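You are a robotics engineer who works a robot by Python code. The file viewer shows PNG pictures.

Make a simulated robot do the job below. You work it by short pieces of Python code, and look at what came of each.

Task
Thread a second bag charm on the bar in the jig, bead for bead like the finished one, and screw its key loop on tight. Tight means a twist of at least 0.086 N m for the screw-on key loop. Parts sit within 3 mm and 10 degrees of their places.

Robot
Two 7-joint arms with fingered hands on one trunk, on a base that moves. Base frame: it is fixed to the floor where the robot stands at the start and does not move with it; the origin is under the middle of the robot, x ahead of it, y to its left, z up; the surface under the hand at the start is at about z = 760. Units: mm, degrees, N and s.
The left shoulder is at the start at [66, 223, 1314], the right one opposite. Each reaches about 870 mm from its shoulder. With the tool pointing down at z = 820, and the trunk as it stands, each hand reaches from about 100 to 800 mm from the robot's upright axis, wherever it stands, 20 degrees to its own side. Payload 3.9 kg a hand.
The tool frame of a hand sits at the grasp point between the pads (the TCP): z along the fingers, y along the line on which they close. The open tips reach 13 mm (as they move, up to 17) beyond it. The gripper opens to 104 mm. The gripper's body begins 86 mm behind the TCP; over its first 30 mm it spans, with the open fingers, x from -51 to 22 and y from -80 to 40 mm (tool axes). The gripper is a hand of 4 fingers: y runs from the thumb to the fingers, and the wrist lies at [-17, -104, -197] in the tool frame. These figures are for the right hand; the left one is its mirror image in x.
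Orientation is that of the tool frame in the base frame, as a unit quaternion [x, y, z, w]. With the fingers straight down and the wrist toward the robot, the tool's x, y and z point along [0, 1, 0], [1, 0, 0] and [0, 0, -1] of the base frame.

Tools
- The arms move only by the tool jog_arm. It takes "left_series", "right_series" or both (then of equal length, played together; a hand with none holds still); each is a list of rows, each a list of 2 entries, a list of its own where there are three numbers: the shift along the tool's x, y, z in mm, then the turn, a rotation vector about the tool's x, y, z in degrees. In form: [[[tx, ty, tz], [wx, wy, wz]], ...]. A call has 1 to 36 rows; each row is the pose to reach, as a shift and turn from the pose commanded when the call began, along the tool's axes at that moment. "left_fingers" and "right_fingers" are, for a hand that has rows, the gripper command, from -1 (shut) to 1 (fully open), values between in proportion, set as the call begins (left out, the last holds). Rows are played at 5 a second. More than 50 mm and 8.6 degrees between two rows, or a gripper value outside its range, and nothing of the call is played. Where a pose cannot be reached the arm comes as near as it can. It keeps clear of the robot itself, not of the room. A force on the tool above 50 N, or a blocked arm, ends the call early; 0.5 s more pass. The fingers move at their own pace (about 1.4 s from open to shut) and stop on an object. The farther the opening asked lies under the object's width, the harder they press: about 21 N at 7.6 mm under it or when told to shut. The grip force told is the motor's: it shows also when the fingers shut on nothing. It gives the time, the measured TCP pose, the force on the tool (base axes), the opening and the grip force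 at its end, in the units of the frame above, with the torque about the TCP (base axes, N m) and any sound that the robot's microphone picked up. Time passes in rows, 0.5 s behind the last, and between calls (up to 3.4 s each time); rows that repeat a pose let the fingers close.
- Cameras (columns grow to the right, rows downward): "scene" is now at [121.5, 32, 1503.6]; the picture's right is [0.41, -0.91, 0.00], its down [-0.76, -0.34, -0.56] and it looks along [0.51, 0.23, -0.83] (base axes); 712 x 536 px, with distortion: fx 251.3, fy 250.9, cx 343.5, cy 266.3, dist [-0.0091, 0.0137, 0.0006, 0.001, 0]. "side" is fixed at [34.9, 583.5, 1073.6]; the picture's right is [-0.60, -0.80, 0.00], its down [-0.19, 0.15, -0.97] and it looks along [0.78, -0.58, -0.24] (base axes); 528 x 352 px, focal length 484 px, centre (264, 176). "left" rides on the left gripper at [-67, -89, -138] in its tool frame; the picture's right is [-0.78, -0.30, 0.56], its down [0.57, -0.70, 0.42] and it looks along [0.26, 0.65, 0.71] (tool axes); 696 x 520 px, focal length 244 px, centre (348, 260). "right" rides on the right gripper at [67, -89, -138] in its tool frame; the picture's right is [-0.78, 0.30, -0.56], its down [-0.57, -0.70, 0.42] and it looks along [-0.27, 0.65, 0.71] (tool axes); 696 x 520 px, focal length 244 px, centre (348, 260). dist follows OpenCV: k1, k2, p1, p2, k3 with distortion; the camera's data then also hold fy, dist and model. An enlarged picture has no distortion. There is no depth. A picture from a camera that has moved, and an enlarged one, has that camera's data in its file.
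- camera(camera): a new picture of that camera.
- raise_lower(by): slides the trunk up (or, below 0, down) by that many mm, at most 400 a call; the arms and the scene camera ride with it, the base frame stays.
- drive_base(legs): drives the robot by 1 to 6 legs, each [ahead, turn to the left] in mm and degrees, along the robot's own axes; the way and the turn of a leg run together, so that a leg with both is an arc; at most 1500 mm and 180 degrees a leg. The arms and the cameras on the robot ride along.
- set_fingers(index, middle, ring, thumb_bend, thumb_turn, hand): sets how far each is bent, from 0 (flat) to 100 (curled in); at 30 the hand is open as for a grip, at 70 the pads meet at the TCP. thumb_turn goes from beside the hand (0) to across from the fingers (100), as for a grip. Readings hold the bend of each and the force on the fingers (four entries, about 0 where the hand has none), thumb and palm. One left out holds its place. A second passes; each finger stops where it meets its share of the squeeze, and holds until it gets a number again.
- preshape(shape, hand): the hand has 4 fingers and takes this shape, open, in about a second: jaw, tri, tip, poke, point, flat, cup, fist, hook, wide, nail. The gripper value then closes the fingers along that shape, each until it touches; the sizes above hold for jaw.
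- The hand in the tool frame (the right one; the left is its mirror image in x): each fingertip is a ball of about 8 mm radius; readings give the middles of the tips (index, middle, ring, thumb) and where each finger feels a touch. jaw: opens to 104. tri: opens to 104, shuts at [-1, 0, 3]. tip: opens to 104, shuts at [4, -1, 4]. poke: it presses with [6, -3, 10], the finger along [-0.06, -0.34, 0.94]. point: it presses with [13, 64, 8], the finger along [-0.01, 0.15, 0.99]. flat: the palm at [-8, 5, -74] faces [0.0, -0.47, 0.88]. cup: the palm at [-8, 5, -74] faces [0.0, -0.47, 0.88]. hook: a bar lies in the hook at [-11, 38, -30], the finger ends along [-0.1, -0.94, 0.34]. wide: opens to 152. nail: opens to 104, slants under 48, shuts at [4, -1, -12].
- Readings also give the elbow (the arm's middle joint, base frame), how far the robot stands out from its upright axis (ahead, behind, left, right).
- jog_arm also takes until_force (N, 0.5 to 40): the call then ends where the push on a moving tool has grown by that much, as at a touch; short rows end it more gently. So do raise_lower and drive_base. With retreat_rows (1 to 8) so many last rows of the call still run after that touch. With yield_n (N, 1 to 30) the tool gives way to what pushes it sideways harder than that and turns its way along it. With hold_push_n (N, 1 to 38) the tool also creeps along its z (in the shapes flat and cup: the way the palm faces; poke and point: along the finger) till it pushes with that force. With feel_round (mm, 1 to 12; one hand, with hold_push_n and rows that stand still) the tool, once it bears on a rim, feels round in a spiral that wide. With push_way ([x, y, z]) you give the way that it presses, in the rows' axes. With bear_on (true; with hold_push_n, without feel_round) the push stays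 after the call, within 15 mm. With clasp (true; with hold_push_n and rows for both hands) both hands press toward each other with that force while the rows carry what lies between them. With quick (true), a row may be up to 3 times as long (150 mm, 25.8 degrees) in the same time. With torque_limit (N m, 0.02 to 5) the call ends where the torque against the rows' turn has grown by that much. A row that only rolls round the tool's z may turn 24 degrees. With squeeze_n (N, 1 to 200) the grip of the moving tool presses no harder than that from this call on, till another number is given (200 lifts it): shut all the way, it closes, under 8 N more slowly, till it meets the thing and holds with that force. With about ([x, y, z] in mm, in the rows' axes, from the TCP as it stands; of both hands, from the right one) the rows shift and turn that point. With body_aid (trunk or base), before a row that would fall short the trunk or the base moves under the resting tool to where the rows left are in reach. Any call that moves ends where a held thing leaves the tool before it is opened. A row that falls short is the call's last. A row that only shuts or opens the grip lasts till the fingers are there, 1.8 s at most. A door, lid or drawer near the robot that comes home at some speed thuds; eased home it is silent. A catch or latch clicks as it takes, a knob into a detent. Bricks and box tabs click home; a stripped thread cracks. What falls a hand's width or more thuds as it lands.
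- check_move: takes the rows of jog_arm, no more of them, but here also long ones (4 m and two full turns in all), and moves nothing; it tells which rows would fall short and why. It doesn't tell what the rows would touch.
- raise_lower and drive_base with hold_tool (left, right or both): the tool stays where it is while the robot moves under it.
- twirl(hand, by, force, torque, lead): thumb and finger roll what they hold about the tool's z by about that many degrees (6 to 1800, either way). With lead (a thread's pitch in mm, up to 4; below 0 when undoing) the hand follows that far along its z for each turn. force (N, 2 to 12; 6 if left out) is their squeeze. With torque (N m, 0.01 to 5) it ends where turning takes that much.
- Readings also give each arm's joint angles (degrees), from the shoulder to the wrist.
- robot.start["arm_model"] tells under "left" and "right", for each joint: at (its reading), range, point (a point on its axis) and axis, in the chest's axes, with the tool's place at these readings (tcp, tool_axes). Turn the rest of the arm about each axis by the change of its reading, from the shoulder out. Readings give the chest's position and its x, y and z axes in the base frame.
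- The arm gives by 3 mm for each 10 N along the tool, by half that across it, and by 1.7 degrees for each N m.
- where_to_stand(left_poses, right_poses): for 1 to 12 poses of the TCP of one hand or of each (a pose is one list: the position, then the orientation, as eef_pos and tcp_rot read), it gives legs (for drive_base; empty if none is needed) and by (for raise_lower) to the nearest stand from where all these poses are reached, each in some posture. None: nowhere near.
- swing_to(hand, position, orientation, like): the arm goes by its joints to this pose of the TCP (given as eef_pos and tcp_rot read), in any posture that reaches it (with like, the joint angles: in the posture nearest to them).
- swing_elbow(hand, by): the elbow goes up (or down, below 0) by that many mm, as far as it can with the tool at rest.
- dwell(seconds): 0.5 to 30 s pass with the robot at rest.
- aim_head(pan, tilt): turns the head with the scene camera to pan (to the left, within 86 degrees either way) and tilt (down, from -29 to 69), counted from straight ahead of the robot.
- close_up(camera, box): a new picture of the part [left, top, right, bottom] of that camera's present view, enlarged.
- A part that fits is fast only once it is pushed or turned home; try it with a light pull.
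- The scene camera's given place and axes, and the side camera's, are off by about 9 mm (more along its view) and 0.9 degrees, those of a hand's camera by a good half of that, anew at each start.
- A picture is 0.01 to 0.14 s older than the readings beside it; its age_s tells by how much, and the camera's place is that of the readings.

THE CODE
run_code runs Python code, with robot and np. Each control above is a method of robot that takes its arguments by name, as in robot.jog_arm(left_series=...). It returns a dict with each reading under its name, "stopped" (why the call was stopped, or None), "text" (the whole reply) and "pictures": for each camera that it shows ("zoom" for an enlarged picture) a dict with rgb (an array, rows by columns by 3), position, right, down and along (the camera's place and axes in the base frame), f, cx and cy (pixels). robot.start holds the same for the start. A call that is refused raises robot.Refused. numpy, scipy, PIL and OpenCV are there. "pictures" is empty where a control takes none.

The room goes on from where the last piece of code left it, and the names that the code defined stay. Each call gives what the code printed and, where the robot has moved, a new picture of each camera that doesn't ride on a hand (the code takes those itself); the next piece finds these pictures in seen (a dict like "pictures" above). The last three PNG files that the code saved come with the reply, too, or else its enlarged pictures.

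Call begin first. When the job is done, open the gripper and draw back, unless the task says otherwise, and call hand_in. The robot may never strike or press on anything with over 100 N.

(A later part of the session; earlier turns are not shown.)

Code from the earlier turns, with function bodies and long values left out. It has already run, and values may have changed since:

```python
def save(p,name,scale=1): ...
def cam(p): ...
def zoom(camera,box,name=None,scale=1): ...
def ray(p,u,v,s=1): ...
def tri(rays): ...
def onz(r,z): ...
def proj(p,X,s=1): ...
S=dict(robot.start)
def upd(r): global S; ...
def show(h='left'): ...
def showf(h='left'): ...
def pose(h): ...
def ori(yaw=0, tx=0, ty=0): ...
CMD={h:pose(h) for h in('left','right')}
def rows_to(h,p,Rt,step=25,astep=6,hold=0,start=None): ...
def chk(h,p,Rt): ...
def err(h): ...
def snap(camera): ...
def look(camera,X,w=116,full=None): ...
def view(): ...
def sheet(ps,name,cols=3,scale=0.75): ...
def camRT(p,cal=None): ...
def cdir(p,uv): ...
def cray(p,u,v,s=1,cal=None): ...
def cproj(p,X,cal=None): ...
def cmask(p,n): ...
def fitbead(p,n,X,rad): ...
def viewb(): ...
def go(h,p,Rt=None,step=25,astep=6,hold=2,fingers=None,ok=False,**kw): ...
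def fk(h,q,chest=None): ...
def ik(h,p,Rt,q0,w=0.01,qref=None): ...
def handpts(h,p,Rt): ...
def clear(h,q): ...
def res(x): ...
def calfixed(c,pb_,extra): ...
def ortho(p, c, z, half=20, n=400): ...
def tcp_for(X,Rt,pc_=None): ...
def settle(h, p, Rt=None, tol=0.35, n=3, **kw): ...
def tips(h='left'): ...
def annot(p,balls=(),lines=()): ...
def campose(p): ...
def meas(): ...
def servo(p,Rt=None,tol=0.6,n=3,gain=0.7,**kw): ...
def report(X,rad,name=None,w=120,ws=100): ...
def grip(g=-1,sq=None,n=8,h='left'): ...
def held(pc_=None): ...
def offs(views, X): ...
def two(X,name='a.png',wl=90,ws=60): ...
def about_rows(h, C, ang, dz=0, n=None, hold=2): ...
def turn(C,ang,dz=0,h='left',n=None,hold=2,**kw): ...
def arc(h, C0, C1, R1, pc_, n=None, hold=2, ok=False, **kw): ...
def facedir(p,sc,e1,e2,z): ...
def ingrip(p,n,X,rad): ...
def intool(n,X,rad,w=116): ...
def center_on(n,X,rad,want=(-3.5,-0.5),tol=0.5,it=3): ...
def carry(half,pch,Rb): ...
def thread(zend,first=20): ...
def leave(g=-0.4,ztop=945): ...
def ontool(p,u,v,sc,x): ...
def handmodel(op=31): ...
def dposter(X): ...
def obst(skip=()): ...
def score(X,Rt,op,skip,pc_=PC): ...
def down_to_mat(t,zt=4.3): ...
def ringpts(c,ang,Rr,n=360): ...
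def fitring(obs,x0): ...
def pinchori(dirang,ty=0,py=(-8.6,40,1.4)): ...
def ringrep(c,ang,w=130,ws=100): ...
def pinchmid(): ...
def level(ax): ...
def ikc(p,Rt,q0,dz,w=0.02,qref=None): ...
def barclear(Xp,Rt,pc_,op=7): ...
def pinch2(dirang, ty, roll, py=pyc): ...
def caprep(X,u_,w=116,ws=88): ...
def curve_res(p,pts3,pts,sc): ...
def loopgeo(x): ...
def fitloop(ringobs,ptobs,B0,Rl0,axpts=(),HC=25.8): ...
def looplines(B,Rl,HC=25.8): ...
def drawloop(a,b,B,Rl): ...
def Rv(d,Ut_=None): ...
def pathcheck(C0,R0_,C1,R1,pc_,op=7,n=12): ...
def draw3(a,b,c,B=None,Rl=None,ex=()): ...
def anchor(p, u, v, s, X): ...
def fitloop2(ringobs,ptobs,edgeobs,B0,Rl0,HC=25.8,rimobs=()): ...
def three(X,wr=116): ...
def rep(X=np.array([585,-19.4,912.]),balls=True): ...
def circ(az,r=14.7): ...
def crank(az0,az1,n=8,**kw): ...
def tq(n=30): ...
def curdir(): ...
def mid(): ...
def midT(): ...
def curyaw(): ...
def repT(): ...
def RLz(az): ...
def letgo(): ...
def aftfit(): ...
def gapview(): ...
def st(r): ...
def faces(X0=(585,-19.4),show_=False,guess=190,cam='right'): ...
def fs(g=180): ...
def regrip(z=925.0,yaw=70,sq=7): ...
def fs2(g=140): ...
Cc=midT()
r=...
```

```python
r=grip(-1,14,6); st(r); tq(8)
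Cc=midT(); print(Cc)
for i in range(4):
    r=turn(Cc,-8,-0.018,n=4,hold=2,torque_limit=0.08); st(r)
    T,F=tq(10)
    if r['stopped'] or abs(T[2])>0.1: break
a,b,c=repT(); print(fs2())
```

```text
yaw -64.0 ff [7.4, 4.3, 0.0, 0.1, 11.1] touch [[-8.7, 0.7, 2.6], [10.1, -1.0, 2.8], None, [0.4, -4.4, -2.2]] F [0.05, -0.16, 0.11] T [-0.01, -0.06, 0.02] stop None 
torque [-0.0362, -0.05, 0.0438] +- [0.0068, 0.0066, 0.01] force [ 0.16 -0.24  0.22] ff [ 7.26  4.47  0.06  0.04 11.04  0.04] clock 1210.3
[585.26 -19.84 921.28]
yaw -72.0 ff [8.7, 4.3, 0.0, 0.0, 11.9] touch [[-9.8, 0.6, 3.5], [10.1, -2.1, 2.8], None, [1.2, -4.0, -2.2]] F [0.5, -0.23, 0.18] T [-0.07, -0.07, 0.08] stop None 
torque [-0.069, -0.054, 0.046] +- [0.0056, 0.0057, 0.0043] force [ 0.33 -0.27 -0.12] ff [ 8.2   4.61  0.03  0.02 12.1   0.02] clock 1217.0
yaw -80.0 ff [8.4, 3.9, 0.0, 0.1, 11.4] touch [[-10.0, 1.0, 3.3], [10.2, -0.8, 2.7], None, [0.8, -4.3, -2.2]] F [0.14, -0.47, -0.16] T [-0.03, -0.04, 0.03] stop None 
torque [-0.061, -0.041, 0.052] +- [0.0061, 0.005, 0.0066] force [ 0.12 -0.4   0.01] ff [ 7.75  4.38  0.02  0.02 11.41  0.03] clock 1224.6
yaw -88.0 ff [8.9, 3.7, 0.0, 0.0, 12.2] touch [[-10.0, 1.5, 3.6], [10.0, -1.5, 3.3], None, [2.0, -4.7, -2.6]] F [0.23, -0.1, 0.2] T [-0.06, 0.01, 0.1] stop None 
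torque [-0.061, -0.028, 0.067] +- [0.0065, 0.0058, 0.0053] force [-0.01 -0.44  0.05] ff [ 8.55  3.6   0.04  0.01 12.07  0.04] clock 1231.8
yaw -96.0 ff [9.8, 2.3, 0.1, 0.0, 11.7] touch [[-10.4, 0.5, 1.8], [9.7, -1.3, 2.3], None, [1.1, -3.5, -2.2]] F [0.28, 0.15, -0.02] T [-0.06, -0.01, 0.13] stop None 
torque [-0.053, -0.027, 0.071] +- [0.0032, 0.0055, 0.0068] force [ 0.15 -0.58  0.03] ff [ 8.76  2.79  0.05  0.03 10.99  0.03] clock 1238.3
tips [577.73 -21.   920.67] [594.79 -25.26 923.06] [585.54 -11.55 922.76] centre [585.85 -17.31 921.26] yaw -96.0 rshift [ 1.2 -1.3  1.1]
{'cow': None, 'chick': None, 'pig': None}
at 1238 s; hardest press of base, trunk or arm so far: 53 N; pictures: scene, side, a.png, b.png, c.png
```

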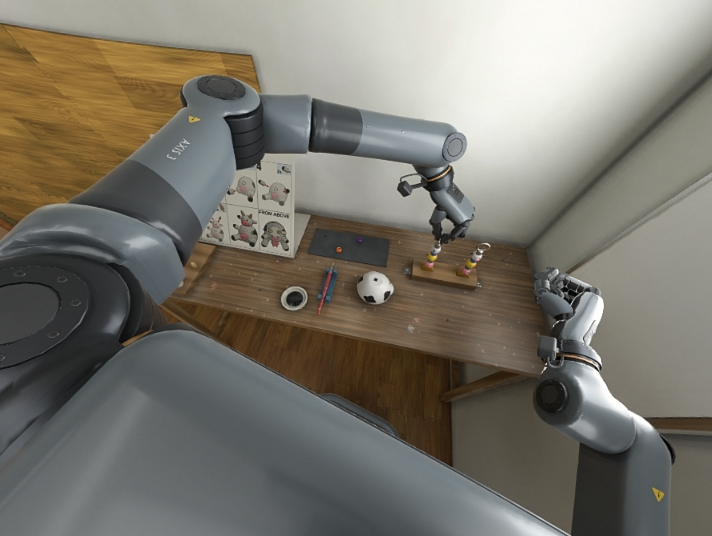

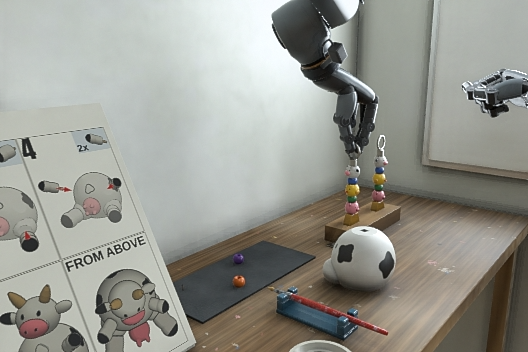

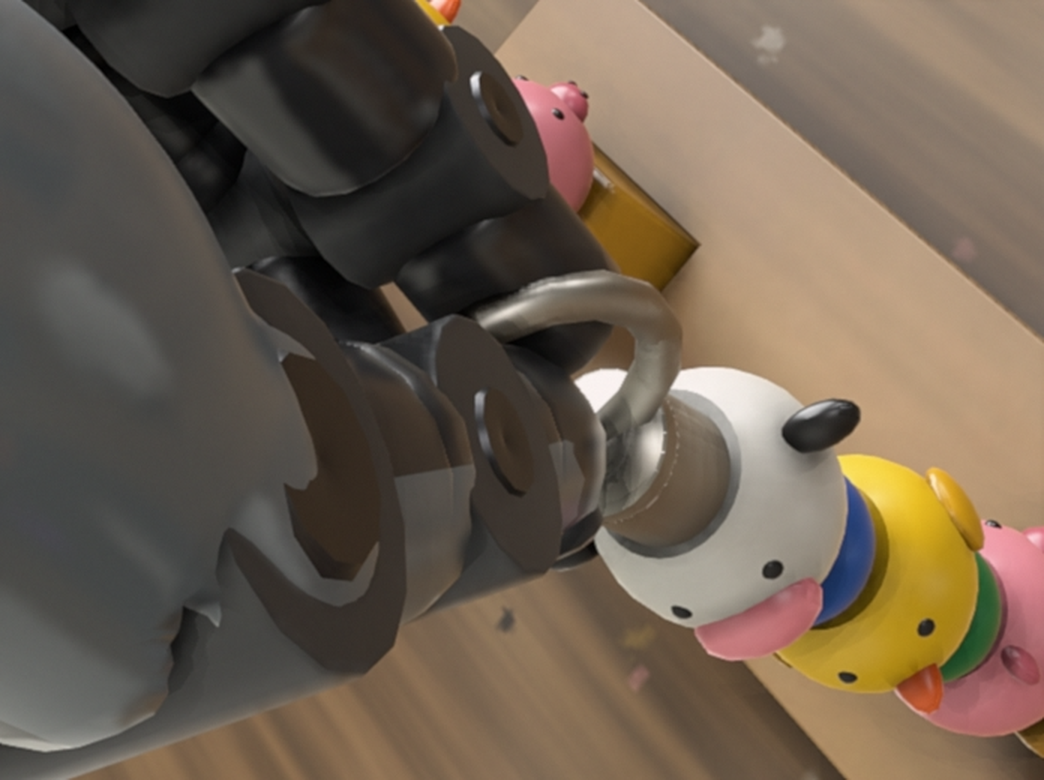

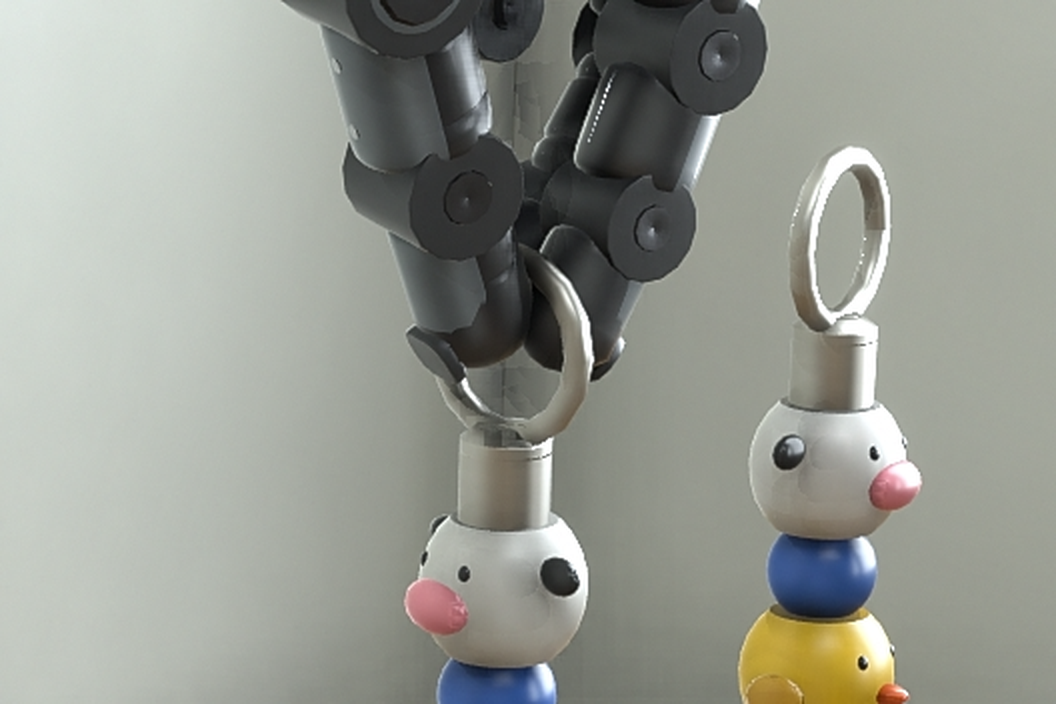

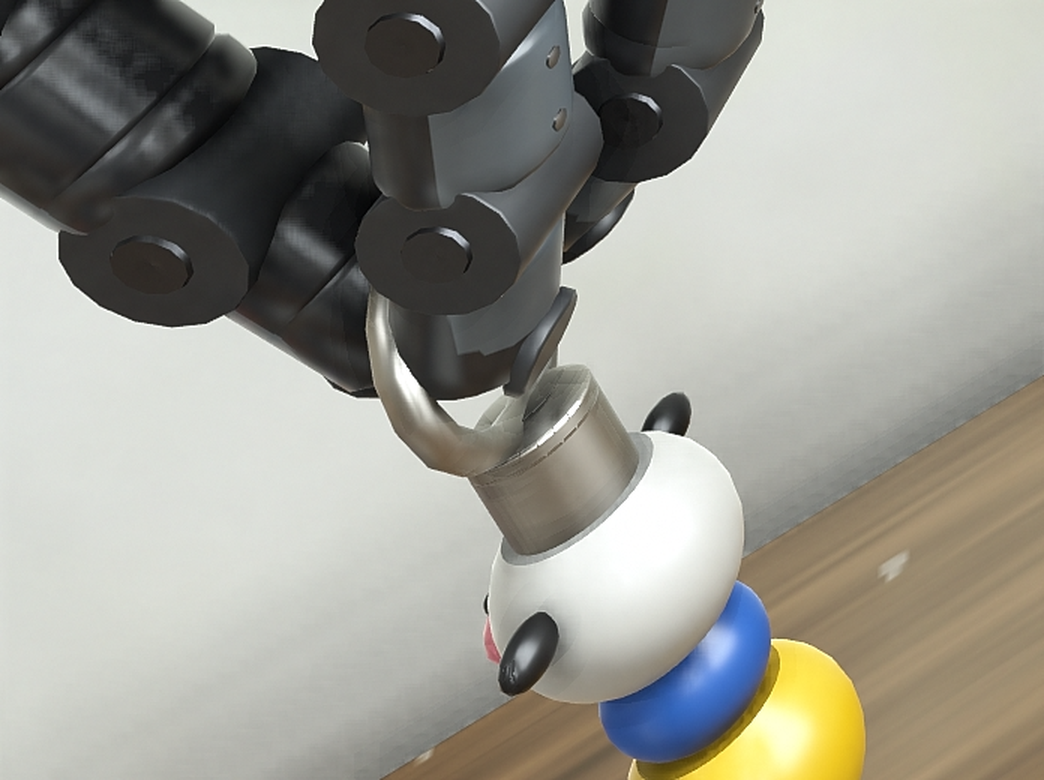

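```python
Cc=midT()
r=turn(Cc,+4,-0.6,n=3,hold=2); st(r)
r=grip(-0.3,None,9); showf(); show()
print(S['left_fingertips'])
a,b,c=repT()
```

```text
yaw -92.0 ff [7.4, 3.9, 0.0, 0.0, 10.4] touch [[-9.7, 0.4, 2.0], [10.3, 0.8, 3.0], None, [0.4, -3.5, -4.3]] F [-0.12, -0.79, -0.39] T [-0.06, -0.04, 0.03] stop None 
left tri open 36.5 bend [56.0, 56.0, 95.0, 56.0, 100.0] tips [[-9.6, 26.7, 3.1], [10.6, 26.4, 4.7], [29.4, -7.2, -53.1], [0.9, -27.3, 3.4]] ff [0.0, 0.1, 0.0, 0.0, 0.0, 0.0]
left pos [583.5, -19.1, 925.0] q [1.0, -0.018, 0.002, 0.002] F [0.4, -0.1, 0.2] T [0.01, 0.0, -0.01] open 36.5 gf 0.0 stopped None
[[-9.6, 26.7, 3.1], [10.6, 26.4, 4.7], [29.4, -7.2, -53.1], [0.9, -27.3, 3.4]]
tips [572.31 -45.45 921.52] [592.51 -45.92 920.  ] [584.83   8.12 921.01] centre [583.95 -18.07 920.43] yaw -92.0 rshift [ 1.  -1.2  1.2]
at 1243 s; hardest press of base, trunk or arm so far: 53 N; pictures: scene, side, a.png, b.png, c.png
```

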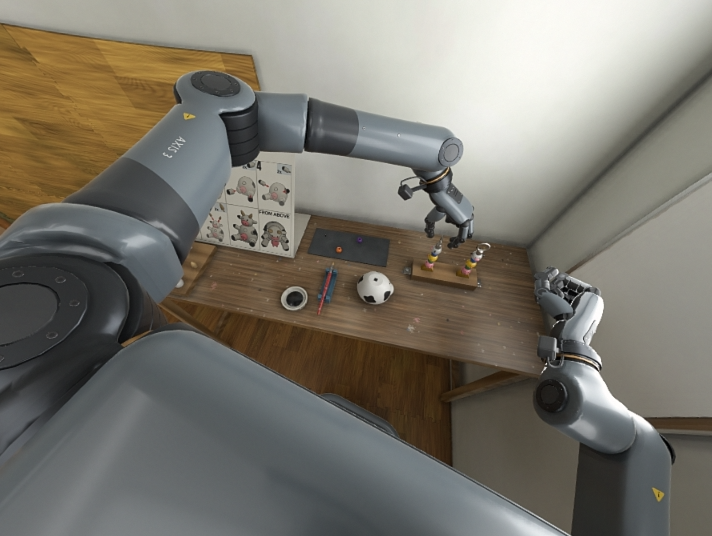

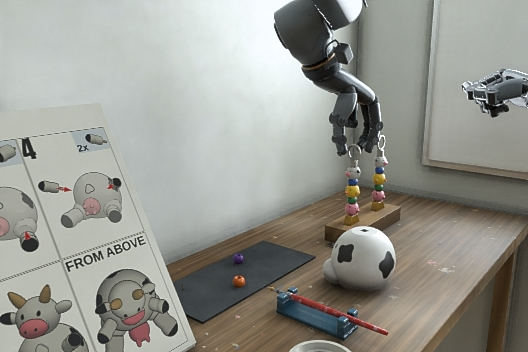

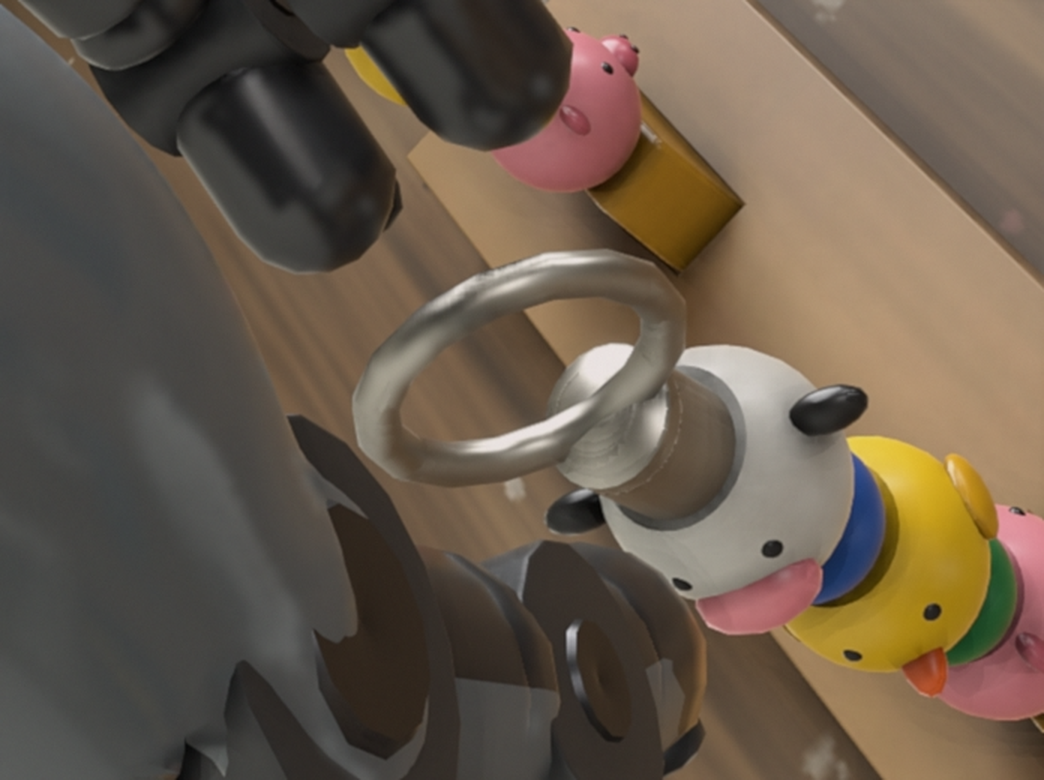

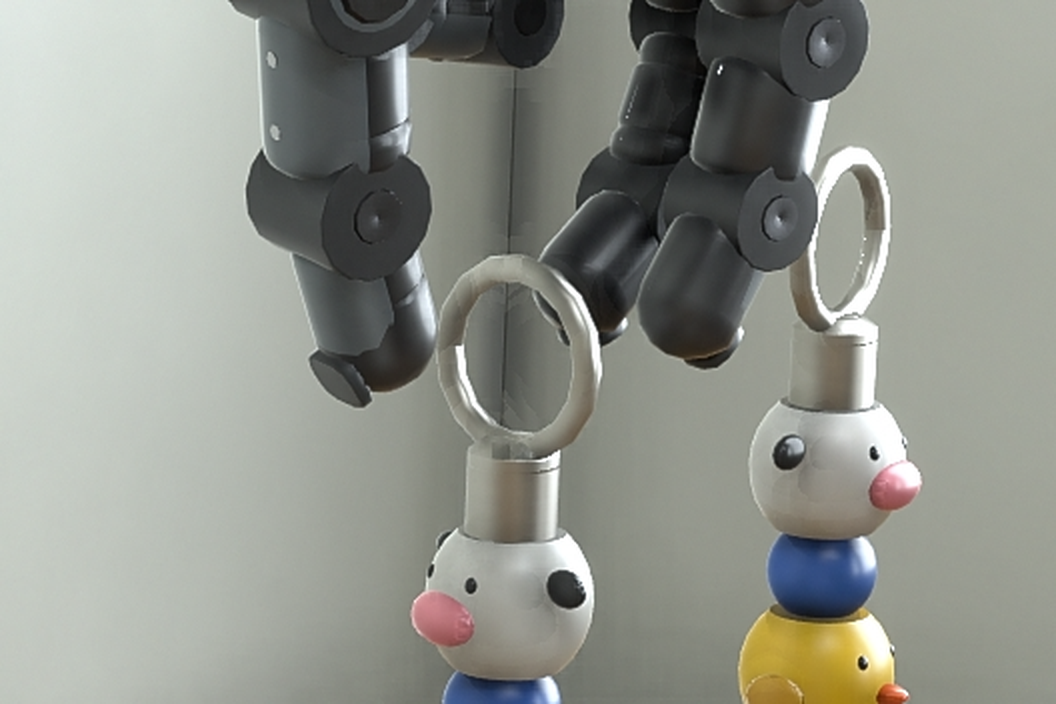

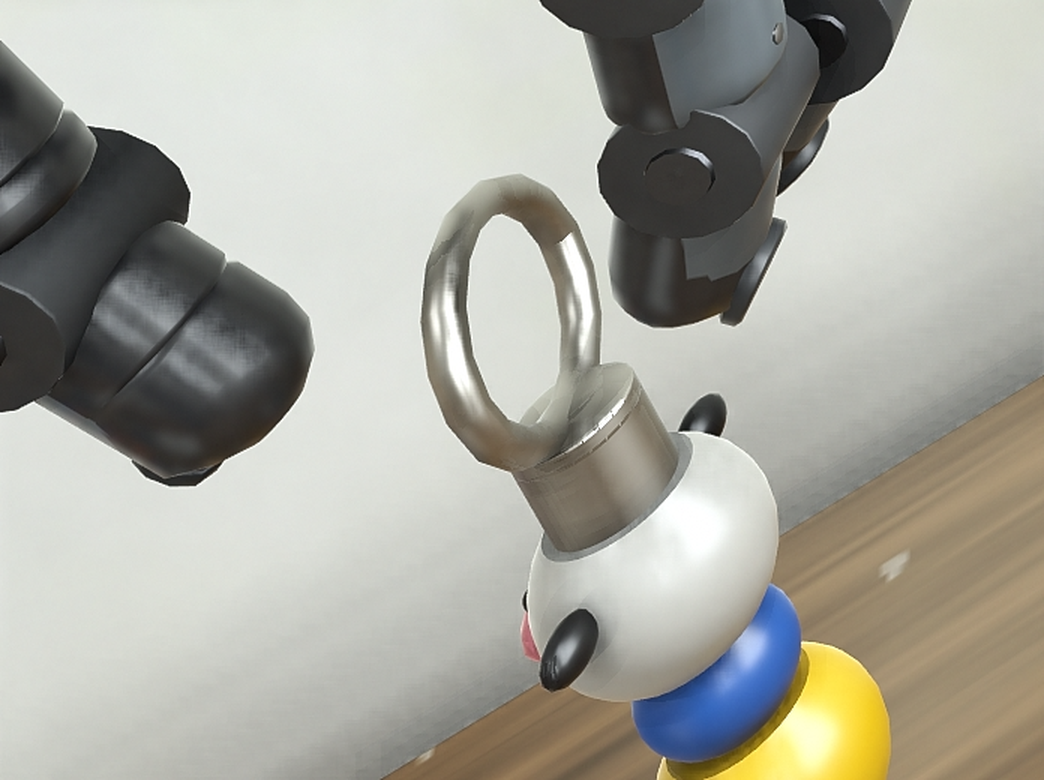

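```python
PS=np.array([0.6,1.5,4.0])
r=grip(-0.19,None,6); showf()
arc('left',None,np.array([585.8,-21.1,920.5]),ori(-98),PS,n=4,hold=1)
print(pathcheck(np.array([585.8,-21.1,883.]),ori(-98),np.array([585.8,-21.1,883.]),ori(65),PS,op=42))
r=arc('left',None,np.array([585.8,-21.1,890.]),ori(-98),PS,n=12,hold=3,until_force=1.2,ok=True); st(r); show()
def repC():
    a,b,c=three(np.array([585,-19.4,890.])); hp,hr=campose(a); T=hp+hr.apply(S['left_fingertips']); print('tips',T[0],T[1],T[3],'centre',hp+hr.apply(PS),'yaw',curyaw().round(1))
    draw3(a,b,c); return a,b,c
a,b,c=repC()
```

```text
left tri open 41.5 bend [54.0, 54.0, 95.0, 54.0, 100.0] tips [[-8.2, 30.0, 3.2], [10.8, 28.7, 4.0], [29.4, -7.2, -53.1], [-0.4, -29.5, 2.7]] ff [0.0, 0.1, 0.1, 0.1, 0.0, 0.0]
{'poster': 274.3, 'wall': 67.1, 'ball': 108.2, 'z': 873.5, 'charm': 31.0, 'own': 7.6}
yaw -98.0 ff [0.0, 0.1, 0.0, 0.1, 0.0] touch None F [-0.14, -0.22, 0.02] T [-0.01, 0.04, 0.01] stop None 
left pos [585.1, -19.1, 894.5] q [0.997, -0.071, -0.003, -0.001] F [0.4, -0.6, 0.1] T [-0.01, 0.04, 0.01] open 41.5 gf 0.2 stopped None
tips [572.09 -46.98 892.43] [591.08 -48.37 891.55] [588.18  10.83 892.8 ] centre [584.8  -20.   891.55] yaw -98.0
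at 1249 s; hardest press of base, trunk or arm so far: 53 N; pictures: scene, side, a.png, b.png, c.png
```

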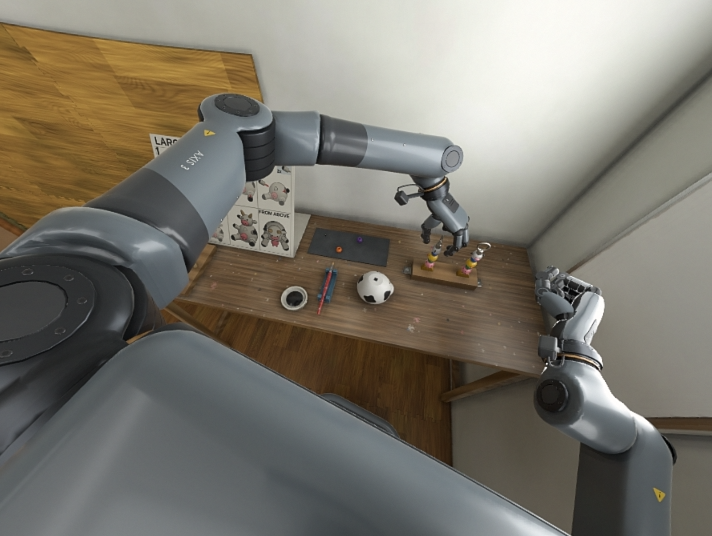

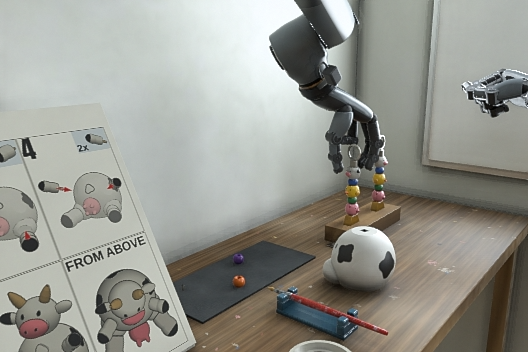

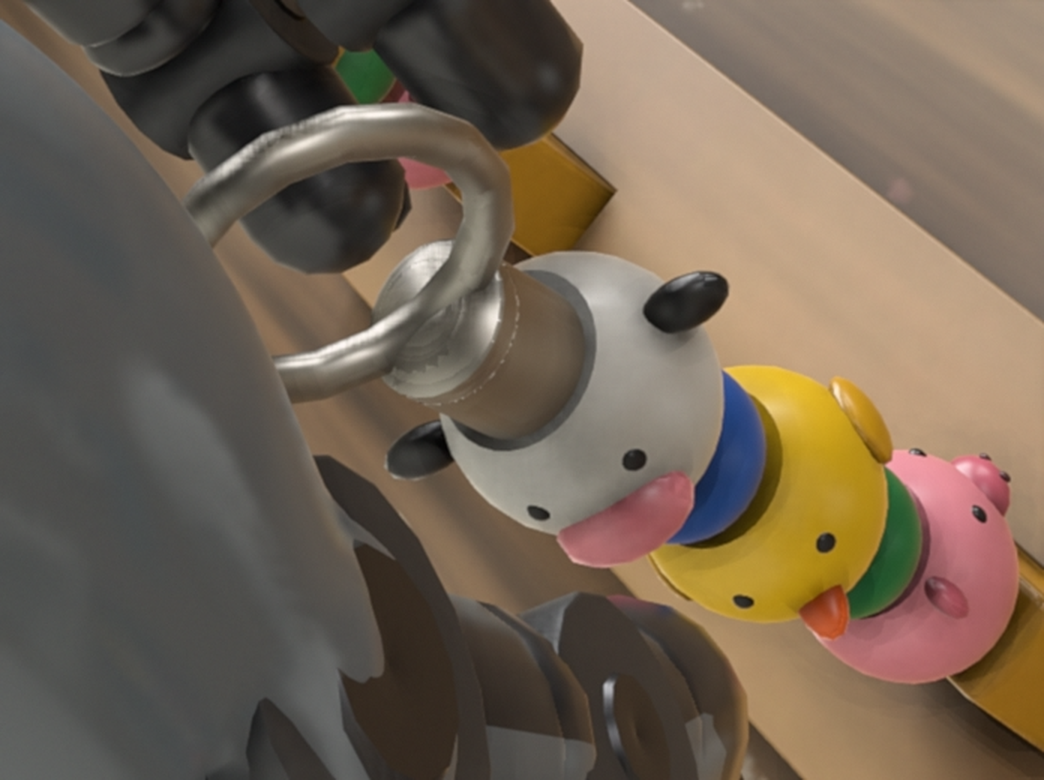

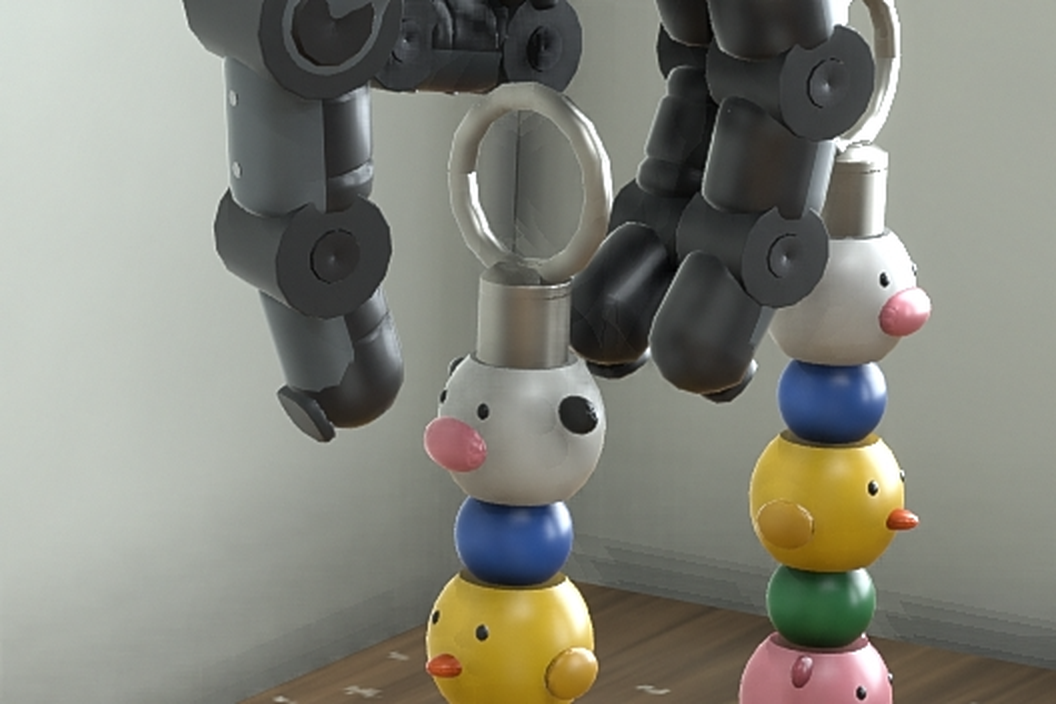

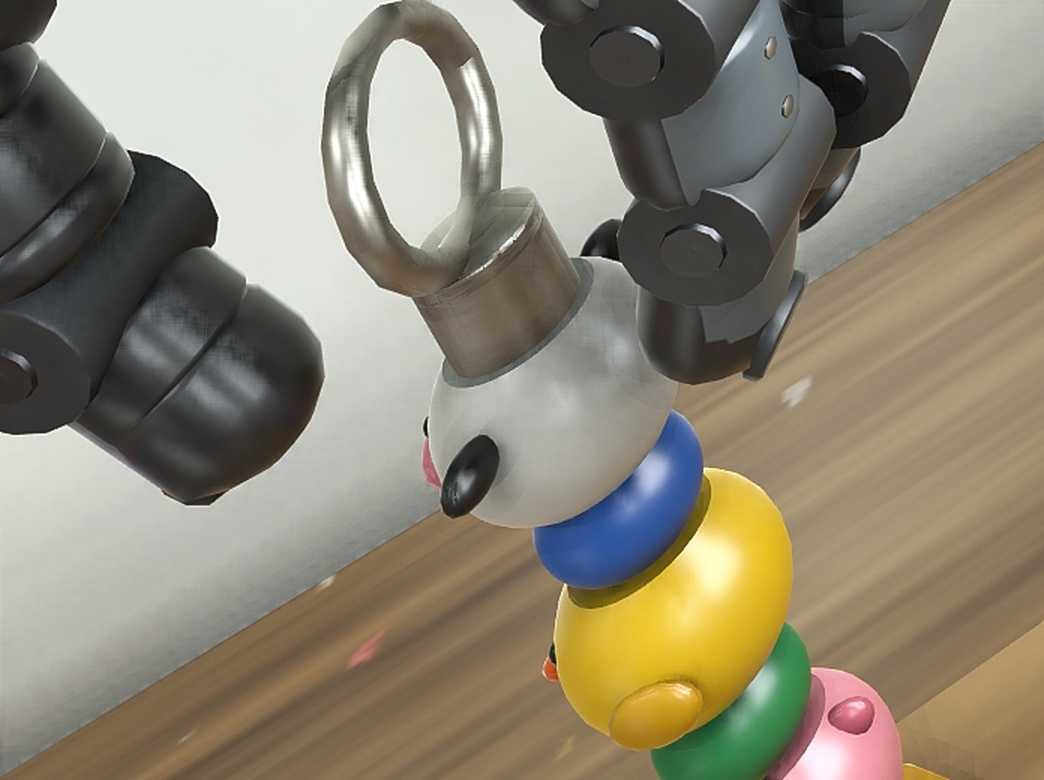

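```python
hp,hr=campose(a)
for z in(879,881.3,883):
    W=onz(cray(a,584,397,1),z); print(z,W,hr.inv().apply(W-hp))
r=arc('left',None,np.array([585.5,-21.1,881.8]),ori(-98),PS,n=6,hold=3,until_force=1.2,ok=True); st(r); show()
r=grip(-1,5,12); st(r); showf()
a,b,c=repC()
```

```text
879 [572.16   8.38 879.  ] [-15.86 -24.84  16.57]
881.3 [571.56   9.44 881.3 ] [-16.61 -25.8   14.27]
883 [571.12  10.22 883.  ] [-17.16 -26.51  12.57]
yaw -98.0 ff [0.0, 0.1, 0.0, 0.0, 0.1] touch None F [0.03, 0.27, -0.14] T [0.02, -0.02, 0.0] stop None 
left pos [586.6, -18.1, 885.8] q [0.997, -0.071, -0.003, -0.001] F [0.3, 0.1, -0.2] T [0.02, -0.02, 0.0] open 41.5 gf 0.1 stopped None
yaw -98.0 ff [0.1, 0.0, 0.1, 0.1, 0.1] touch None F [0.7, -0.85, 6.58] T [-0.22, -0.04, 0.05] stop None 
left tri open 3.2 bend [66.0, 72.0, 100.0, 68.0, 100.0] tips [[-7.9, 13.1, 4.5], [11.1, 1.2, 2.8], [30.3, -5.5, -62.9], [-0.3, -10.7, 2.6]] ff [0.1, 0.0, 0.1, 0.1, 0.1, 0.1]
tips [576.45 -29.98 886.39] [596.94 -20.86 888.04] [587.32  -7.48 888.23] centre [586.5  -19.69 886.85] yaw -98.0
at 1255 s; hardest press of base, trunk or arm so far: 53 N; pictures: scene, side, a.png, b.png, c.png
```

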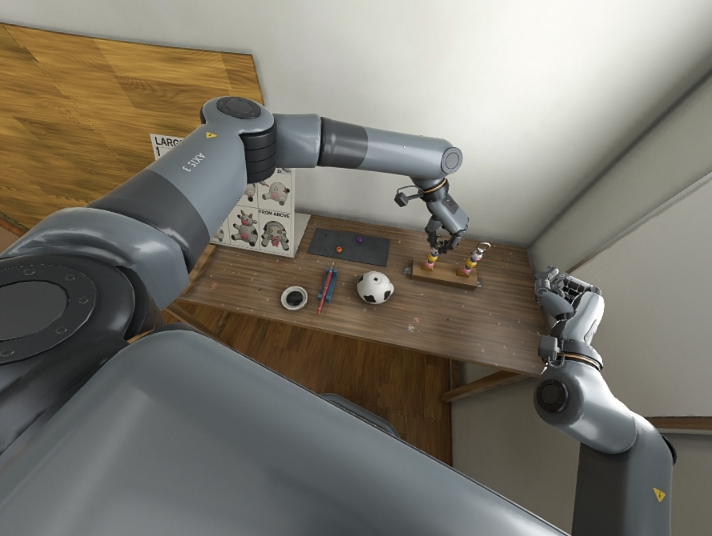

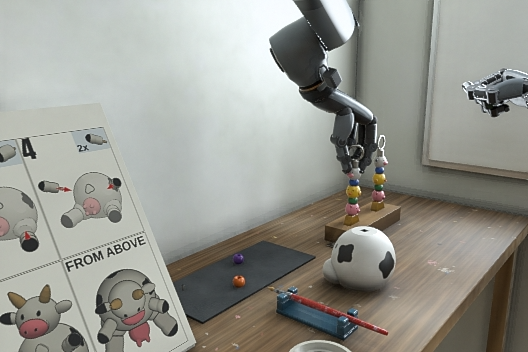

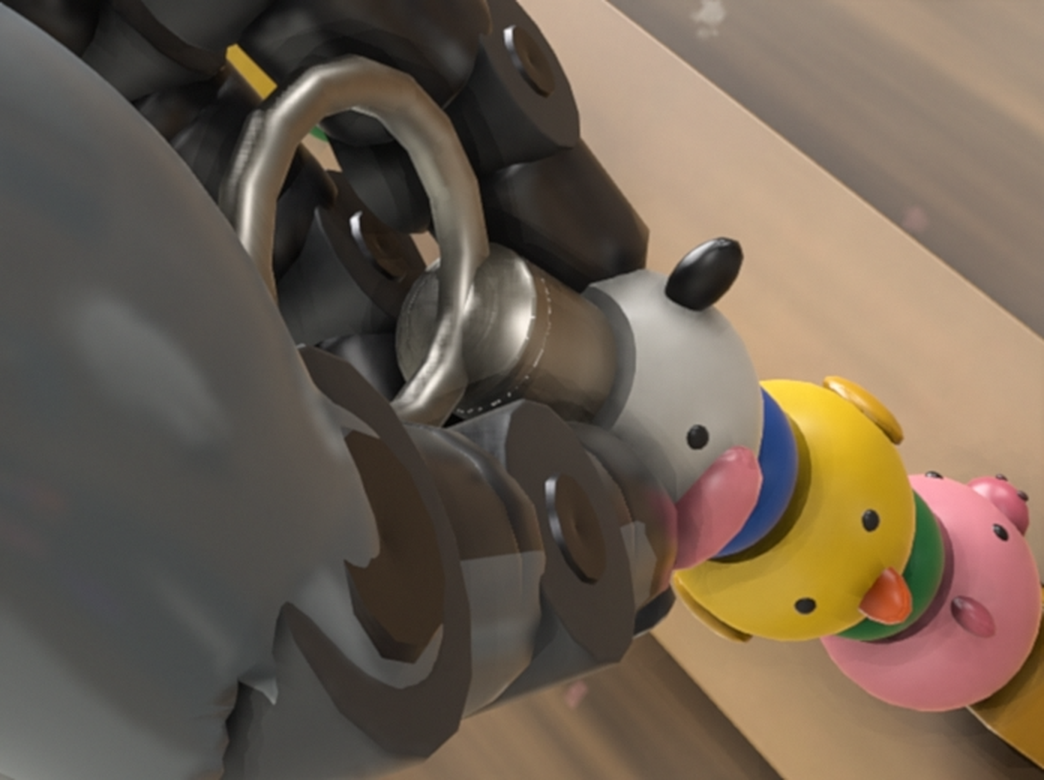

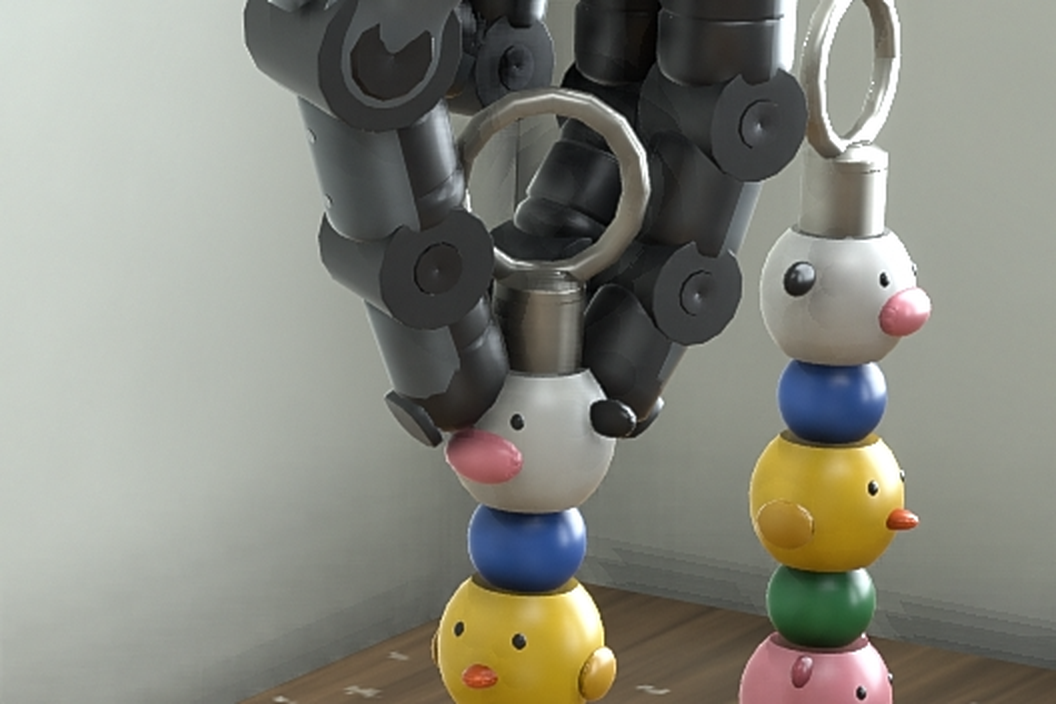

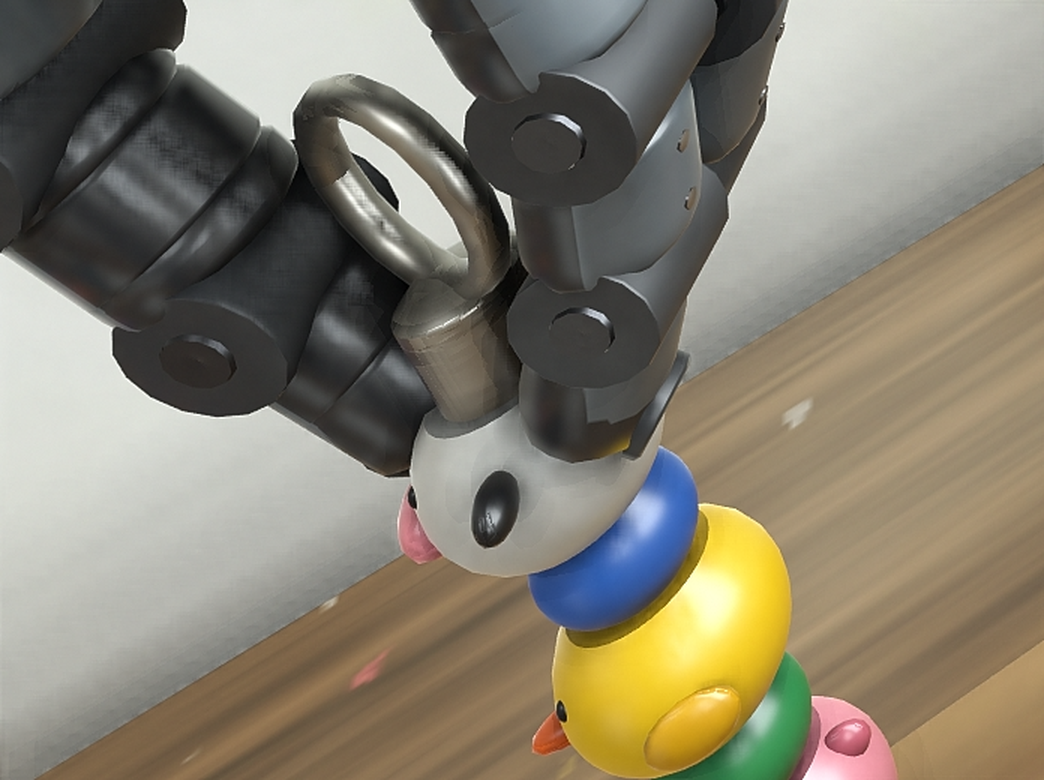

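```python
print(r['text'])
p=upd(robot.dwell(seconds=0.5)); print(p['text'])
r=grip(-0.19,None,9); st(r); showf(); show()
a,b,c=repC()
```

```text
clock: 1254.5
left_eef_pos: [586.1, -18.4, 891.1]
left_tcp_rot: [0.998, -0.07, -0.001, 0.0]
left_force: [1.2, 0.6, 18.1]
left_mean force: [0.7, -0.85, 6.58]
left_wrist_torque: [-0.22, -0.04, 0.05]
left_opening: 3.2
left_gripper_force: 4.9
left_shape: tri
left_bend: [66.0, 72.0, 100.0, 68.0, 100.0]
left_finger forces: [0.1, 0.0, 0.1, 0.1, 0.1, 0.1]
left_fingertips: [[-7.9, 13.1, 4.5], [11.1, 1.2, 2.8], [30.3, -5.5, -62.9], [-0.3, -10.7, 2.6]]
left_joint angles: [80.0, 37.3, -84.3, 77.1, 121.9, -51.4, -57.5]
left_elbow: [369.9, 301.5, 1200.2]
right_eef_pos: [498.6, -195.5, 989.5]
right_tcp_rot: [0.72, 0.423, 0.549, -0.034]
right_force: [-0.3, -2.5, -0.9]
right_mean force: [-0.03, 0.06, -0.04]
right_wrist_torque: [0.03, -0.02, 0.03]
right_opening: 0.0
right_gripper_force: 0.1
right_shape: fist
right_bend: [100.0, 100.0, 100.0, 85.0, 84.0]
right_finger forces: [0.1, 0.0, 0.0, 0.0, 0.0, 0.0]
right_fingertips: [[8.6, -5.6, -55.9], [-11.3, -6.4, -56.8], [-30.3, -10.3, -61.2], [21.1, 15.8, -17.5]]
right_joint angles: [-29.8, 12.4, 3.6, 131.3, -151.9, 16.6, -137.4]
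right_elbow: [-56.5, -281.1, 947.2]
left joints allow a turn about the tool's z of: [50.0, -30.0]
trunk travel left (down, up): [-662.0, 278.0]
robot x, y, heading: [0.6, 1.0, 0.0]
stands out: [668.0, 235.0, 374.0, 345.0]
chest position: [-0.7, 0.2, 1207.0]
chest axes: [[1.0, 0.0023, 0.0007], [-0.0023, 1.0, 0.0002], [-0.0007, -0.0002, 1.0]]
head pan, tilt: [24.1, 56.2]
hardest press of base, trunk or arm so far: 53 N
stops so far: 1
clock: 1259.0
left_eef_pos: [585.7, -18.5, 891.0]
left_tcp_rot: [0.998, -0.07, -0.002, 0.0]
left_force: [1.0, -0.8, 11.3]
left_mean force: [1.14, -1.02, 9.39]
left_wrist_torque: [0.01, -0.05, 0.02]
left_opening: 3.2
left_gripper_force: 5.4
left_shape: tri
left_bend: [65.0, 72.0, 100.0, 68.0, 100.0]
left_finger forces: [0.0, 0.0, 0.0, 0.0, 0.0, 0.0]
left_fingertips: [[-7.9, 13.1, 4.5], [11.1, 1.2, 2.8], [29.6, -5.0, -62.7], [-0.3, -10.7, 2.6]]
left_joint angles: [80.0, 37.2, -84.4, 77.1, 121.9, -51.4, -57.5]
left_elbow: [367.2, 302.2, 1204.6]
right_eef_pos: [498.4, -195.4, 989.7]
right_tcp_rot: [0.719, 0.423, 0.55, -0.035]
right_force: [1.0, -0.7, -1.0]
right_mean force: [-0.35, 0.09, 0.14]
right_wrist_torque: [-0.03, 0.0, 0.01]
right_opening: 0.0
right_gripper_force: 0.1
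right_shape: fist
right_bend: [100.0, 100.0, 100.0, 85.0, 84.0]
right_finger forces: [0.0, 0.0, 0.0, 0.0, 0.1, 0.0]
right_fingertips: [[8.6, -5.6, -55.9], [-11.3, -6.4, -56.8], [-30.3, -10.3, -61.2], [21.6, 14.9, -18.3]]
right_joint angles: [-29.8, 12.4, 3.6, 131.3, -151.9, 16.6, -137.4]
right_elbow: [-56.5, -281.1, 947.2]
trunk travel left (down, up): [-662.0, 278.0]
robot x, y, heading: [0.6, 1.0, 0.0]
stands out: [668.0, 235.0, 374.0, 345.0]
chest position: [-0.9, 0.2, 1207.0]
chest axes: [[1.0, 0.0023, 0.0009], [-0.0023, 1.0, 0.0002], [-0.0009, -0.0002, 1.0]]
head pan, tilt: [24.1, 56.2]
hardest press of base, trunk or arm so far: 53 N
stops so far: 1
yaw -98.0 ff [0.0, 0.0, 0.0, 0.0, 0.0] touch None F [0.13, -0.23, 1.44] T [0.02, 0.01, -0.04] stop None 
left tri open 39.3 bend [54.0, 54.0, 95.0, 55.0, 100.0] tips [[-8.8, 29.0, 4.8], [10.6, 29.3, 4.1], [29.7, -6.5, -53.9], [-0.4, -30.2, 3.6]] ff [0.0, 0.0, 0.0, 0.0, 0.0, 0.1]
left pos [586.2, -19.3, 889.7] q [0.998, -0.07, -0.003, 0.0] F [0.1, -0.2, -0.2] T [0.02, 0.01, -0.04] open 39.3 gf 0.1 stopped None
tips [574.91 -45.23 885.36] [594.08 -48.26 885.96] [591.57  12.2  886.53] centre [588.1  -19.33 886.12] yaw -98.0
at 1263 s; hardest press of base, trunk or arm so far: 53 N; pictures: scene, side, a.png, b.png, c.png
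```

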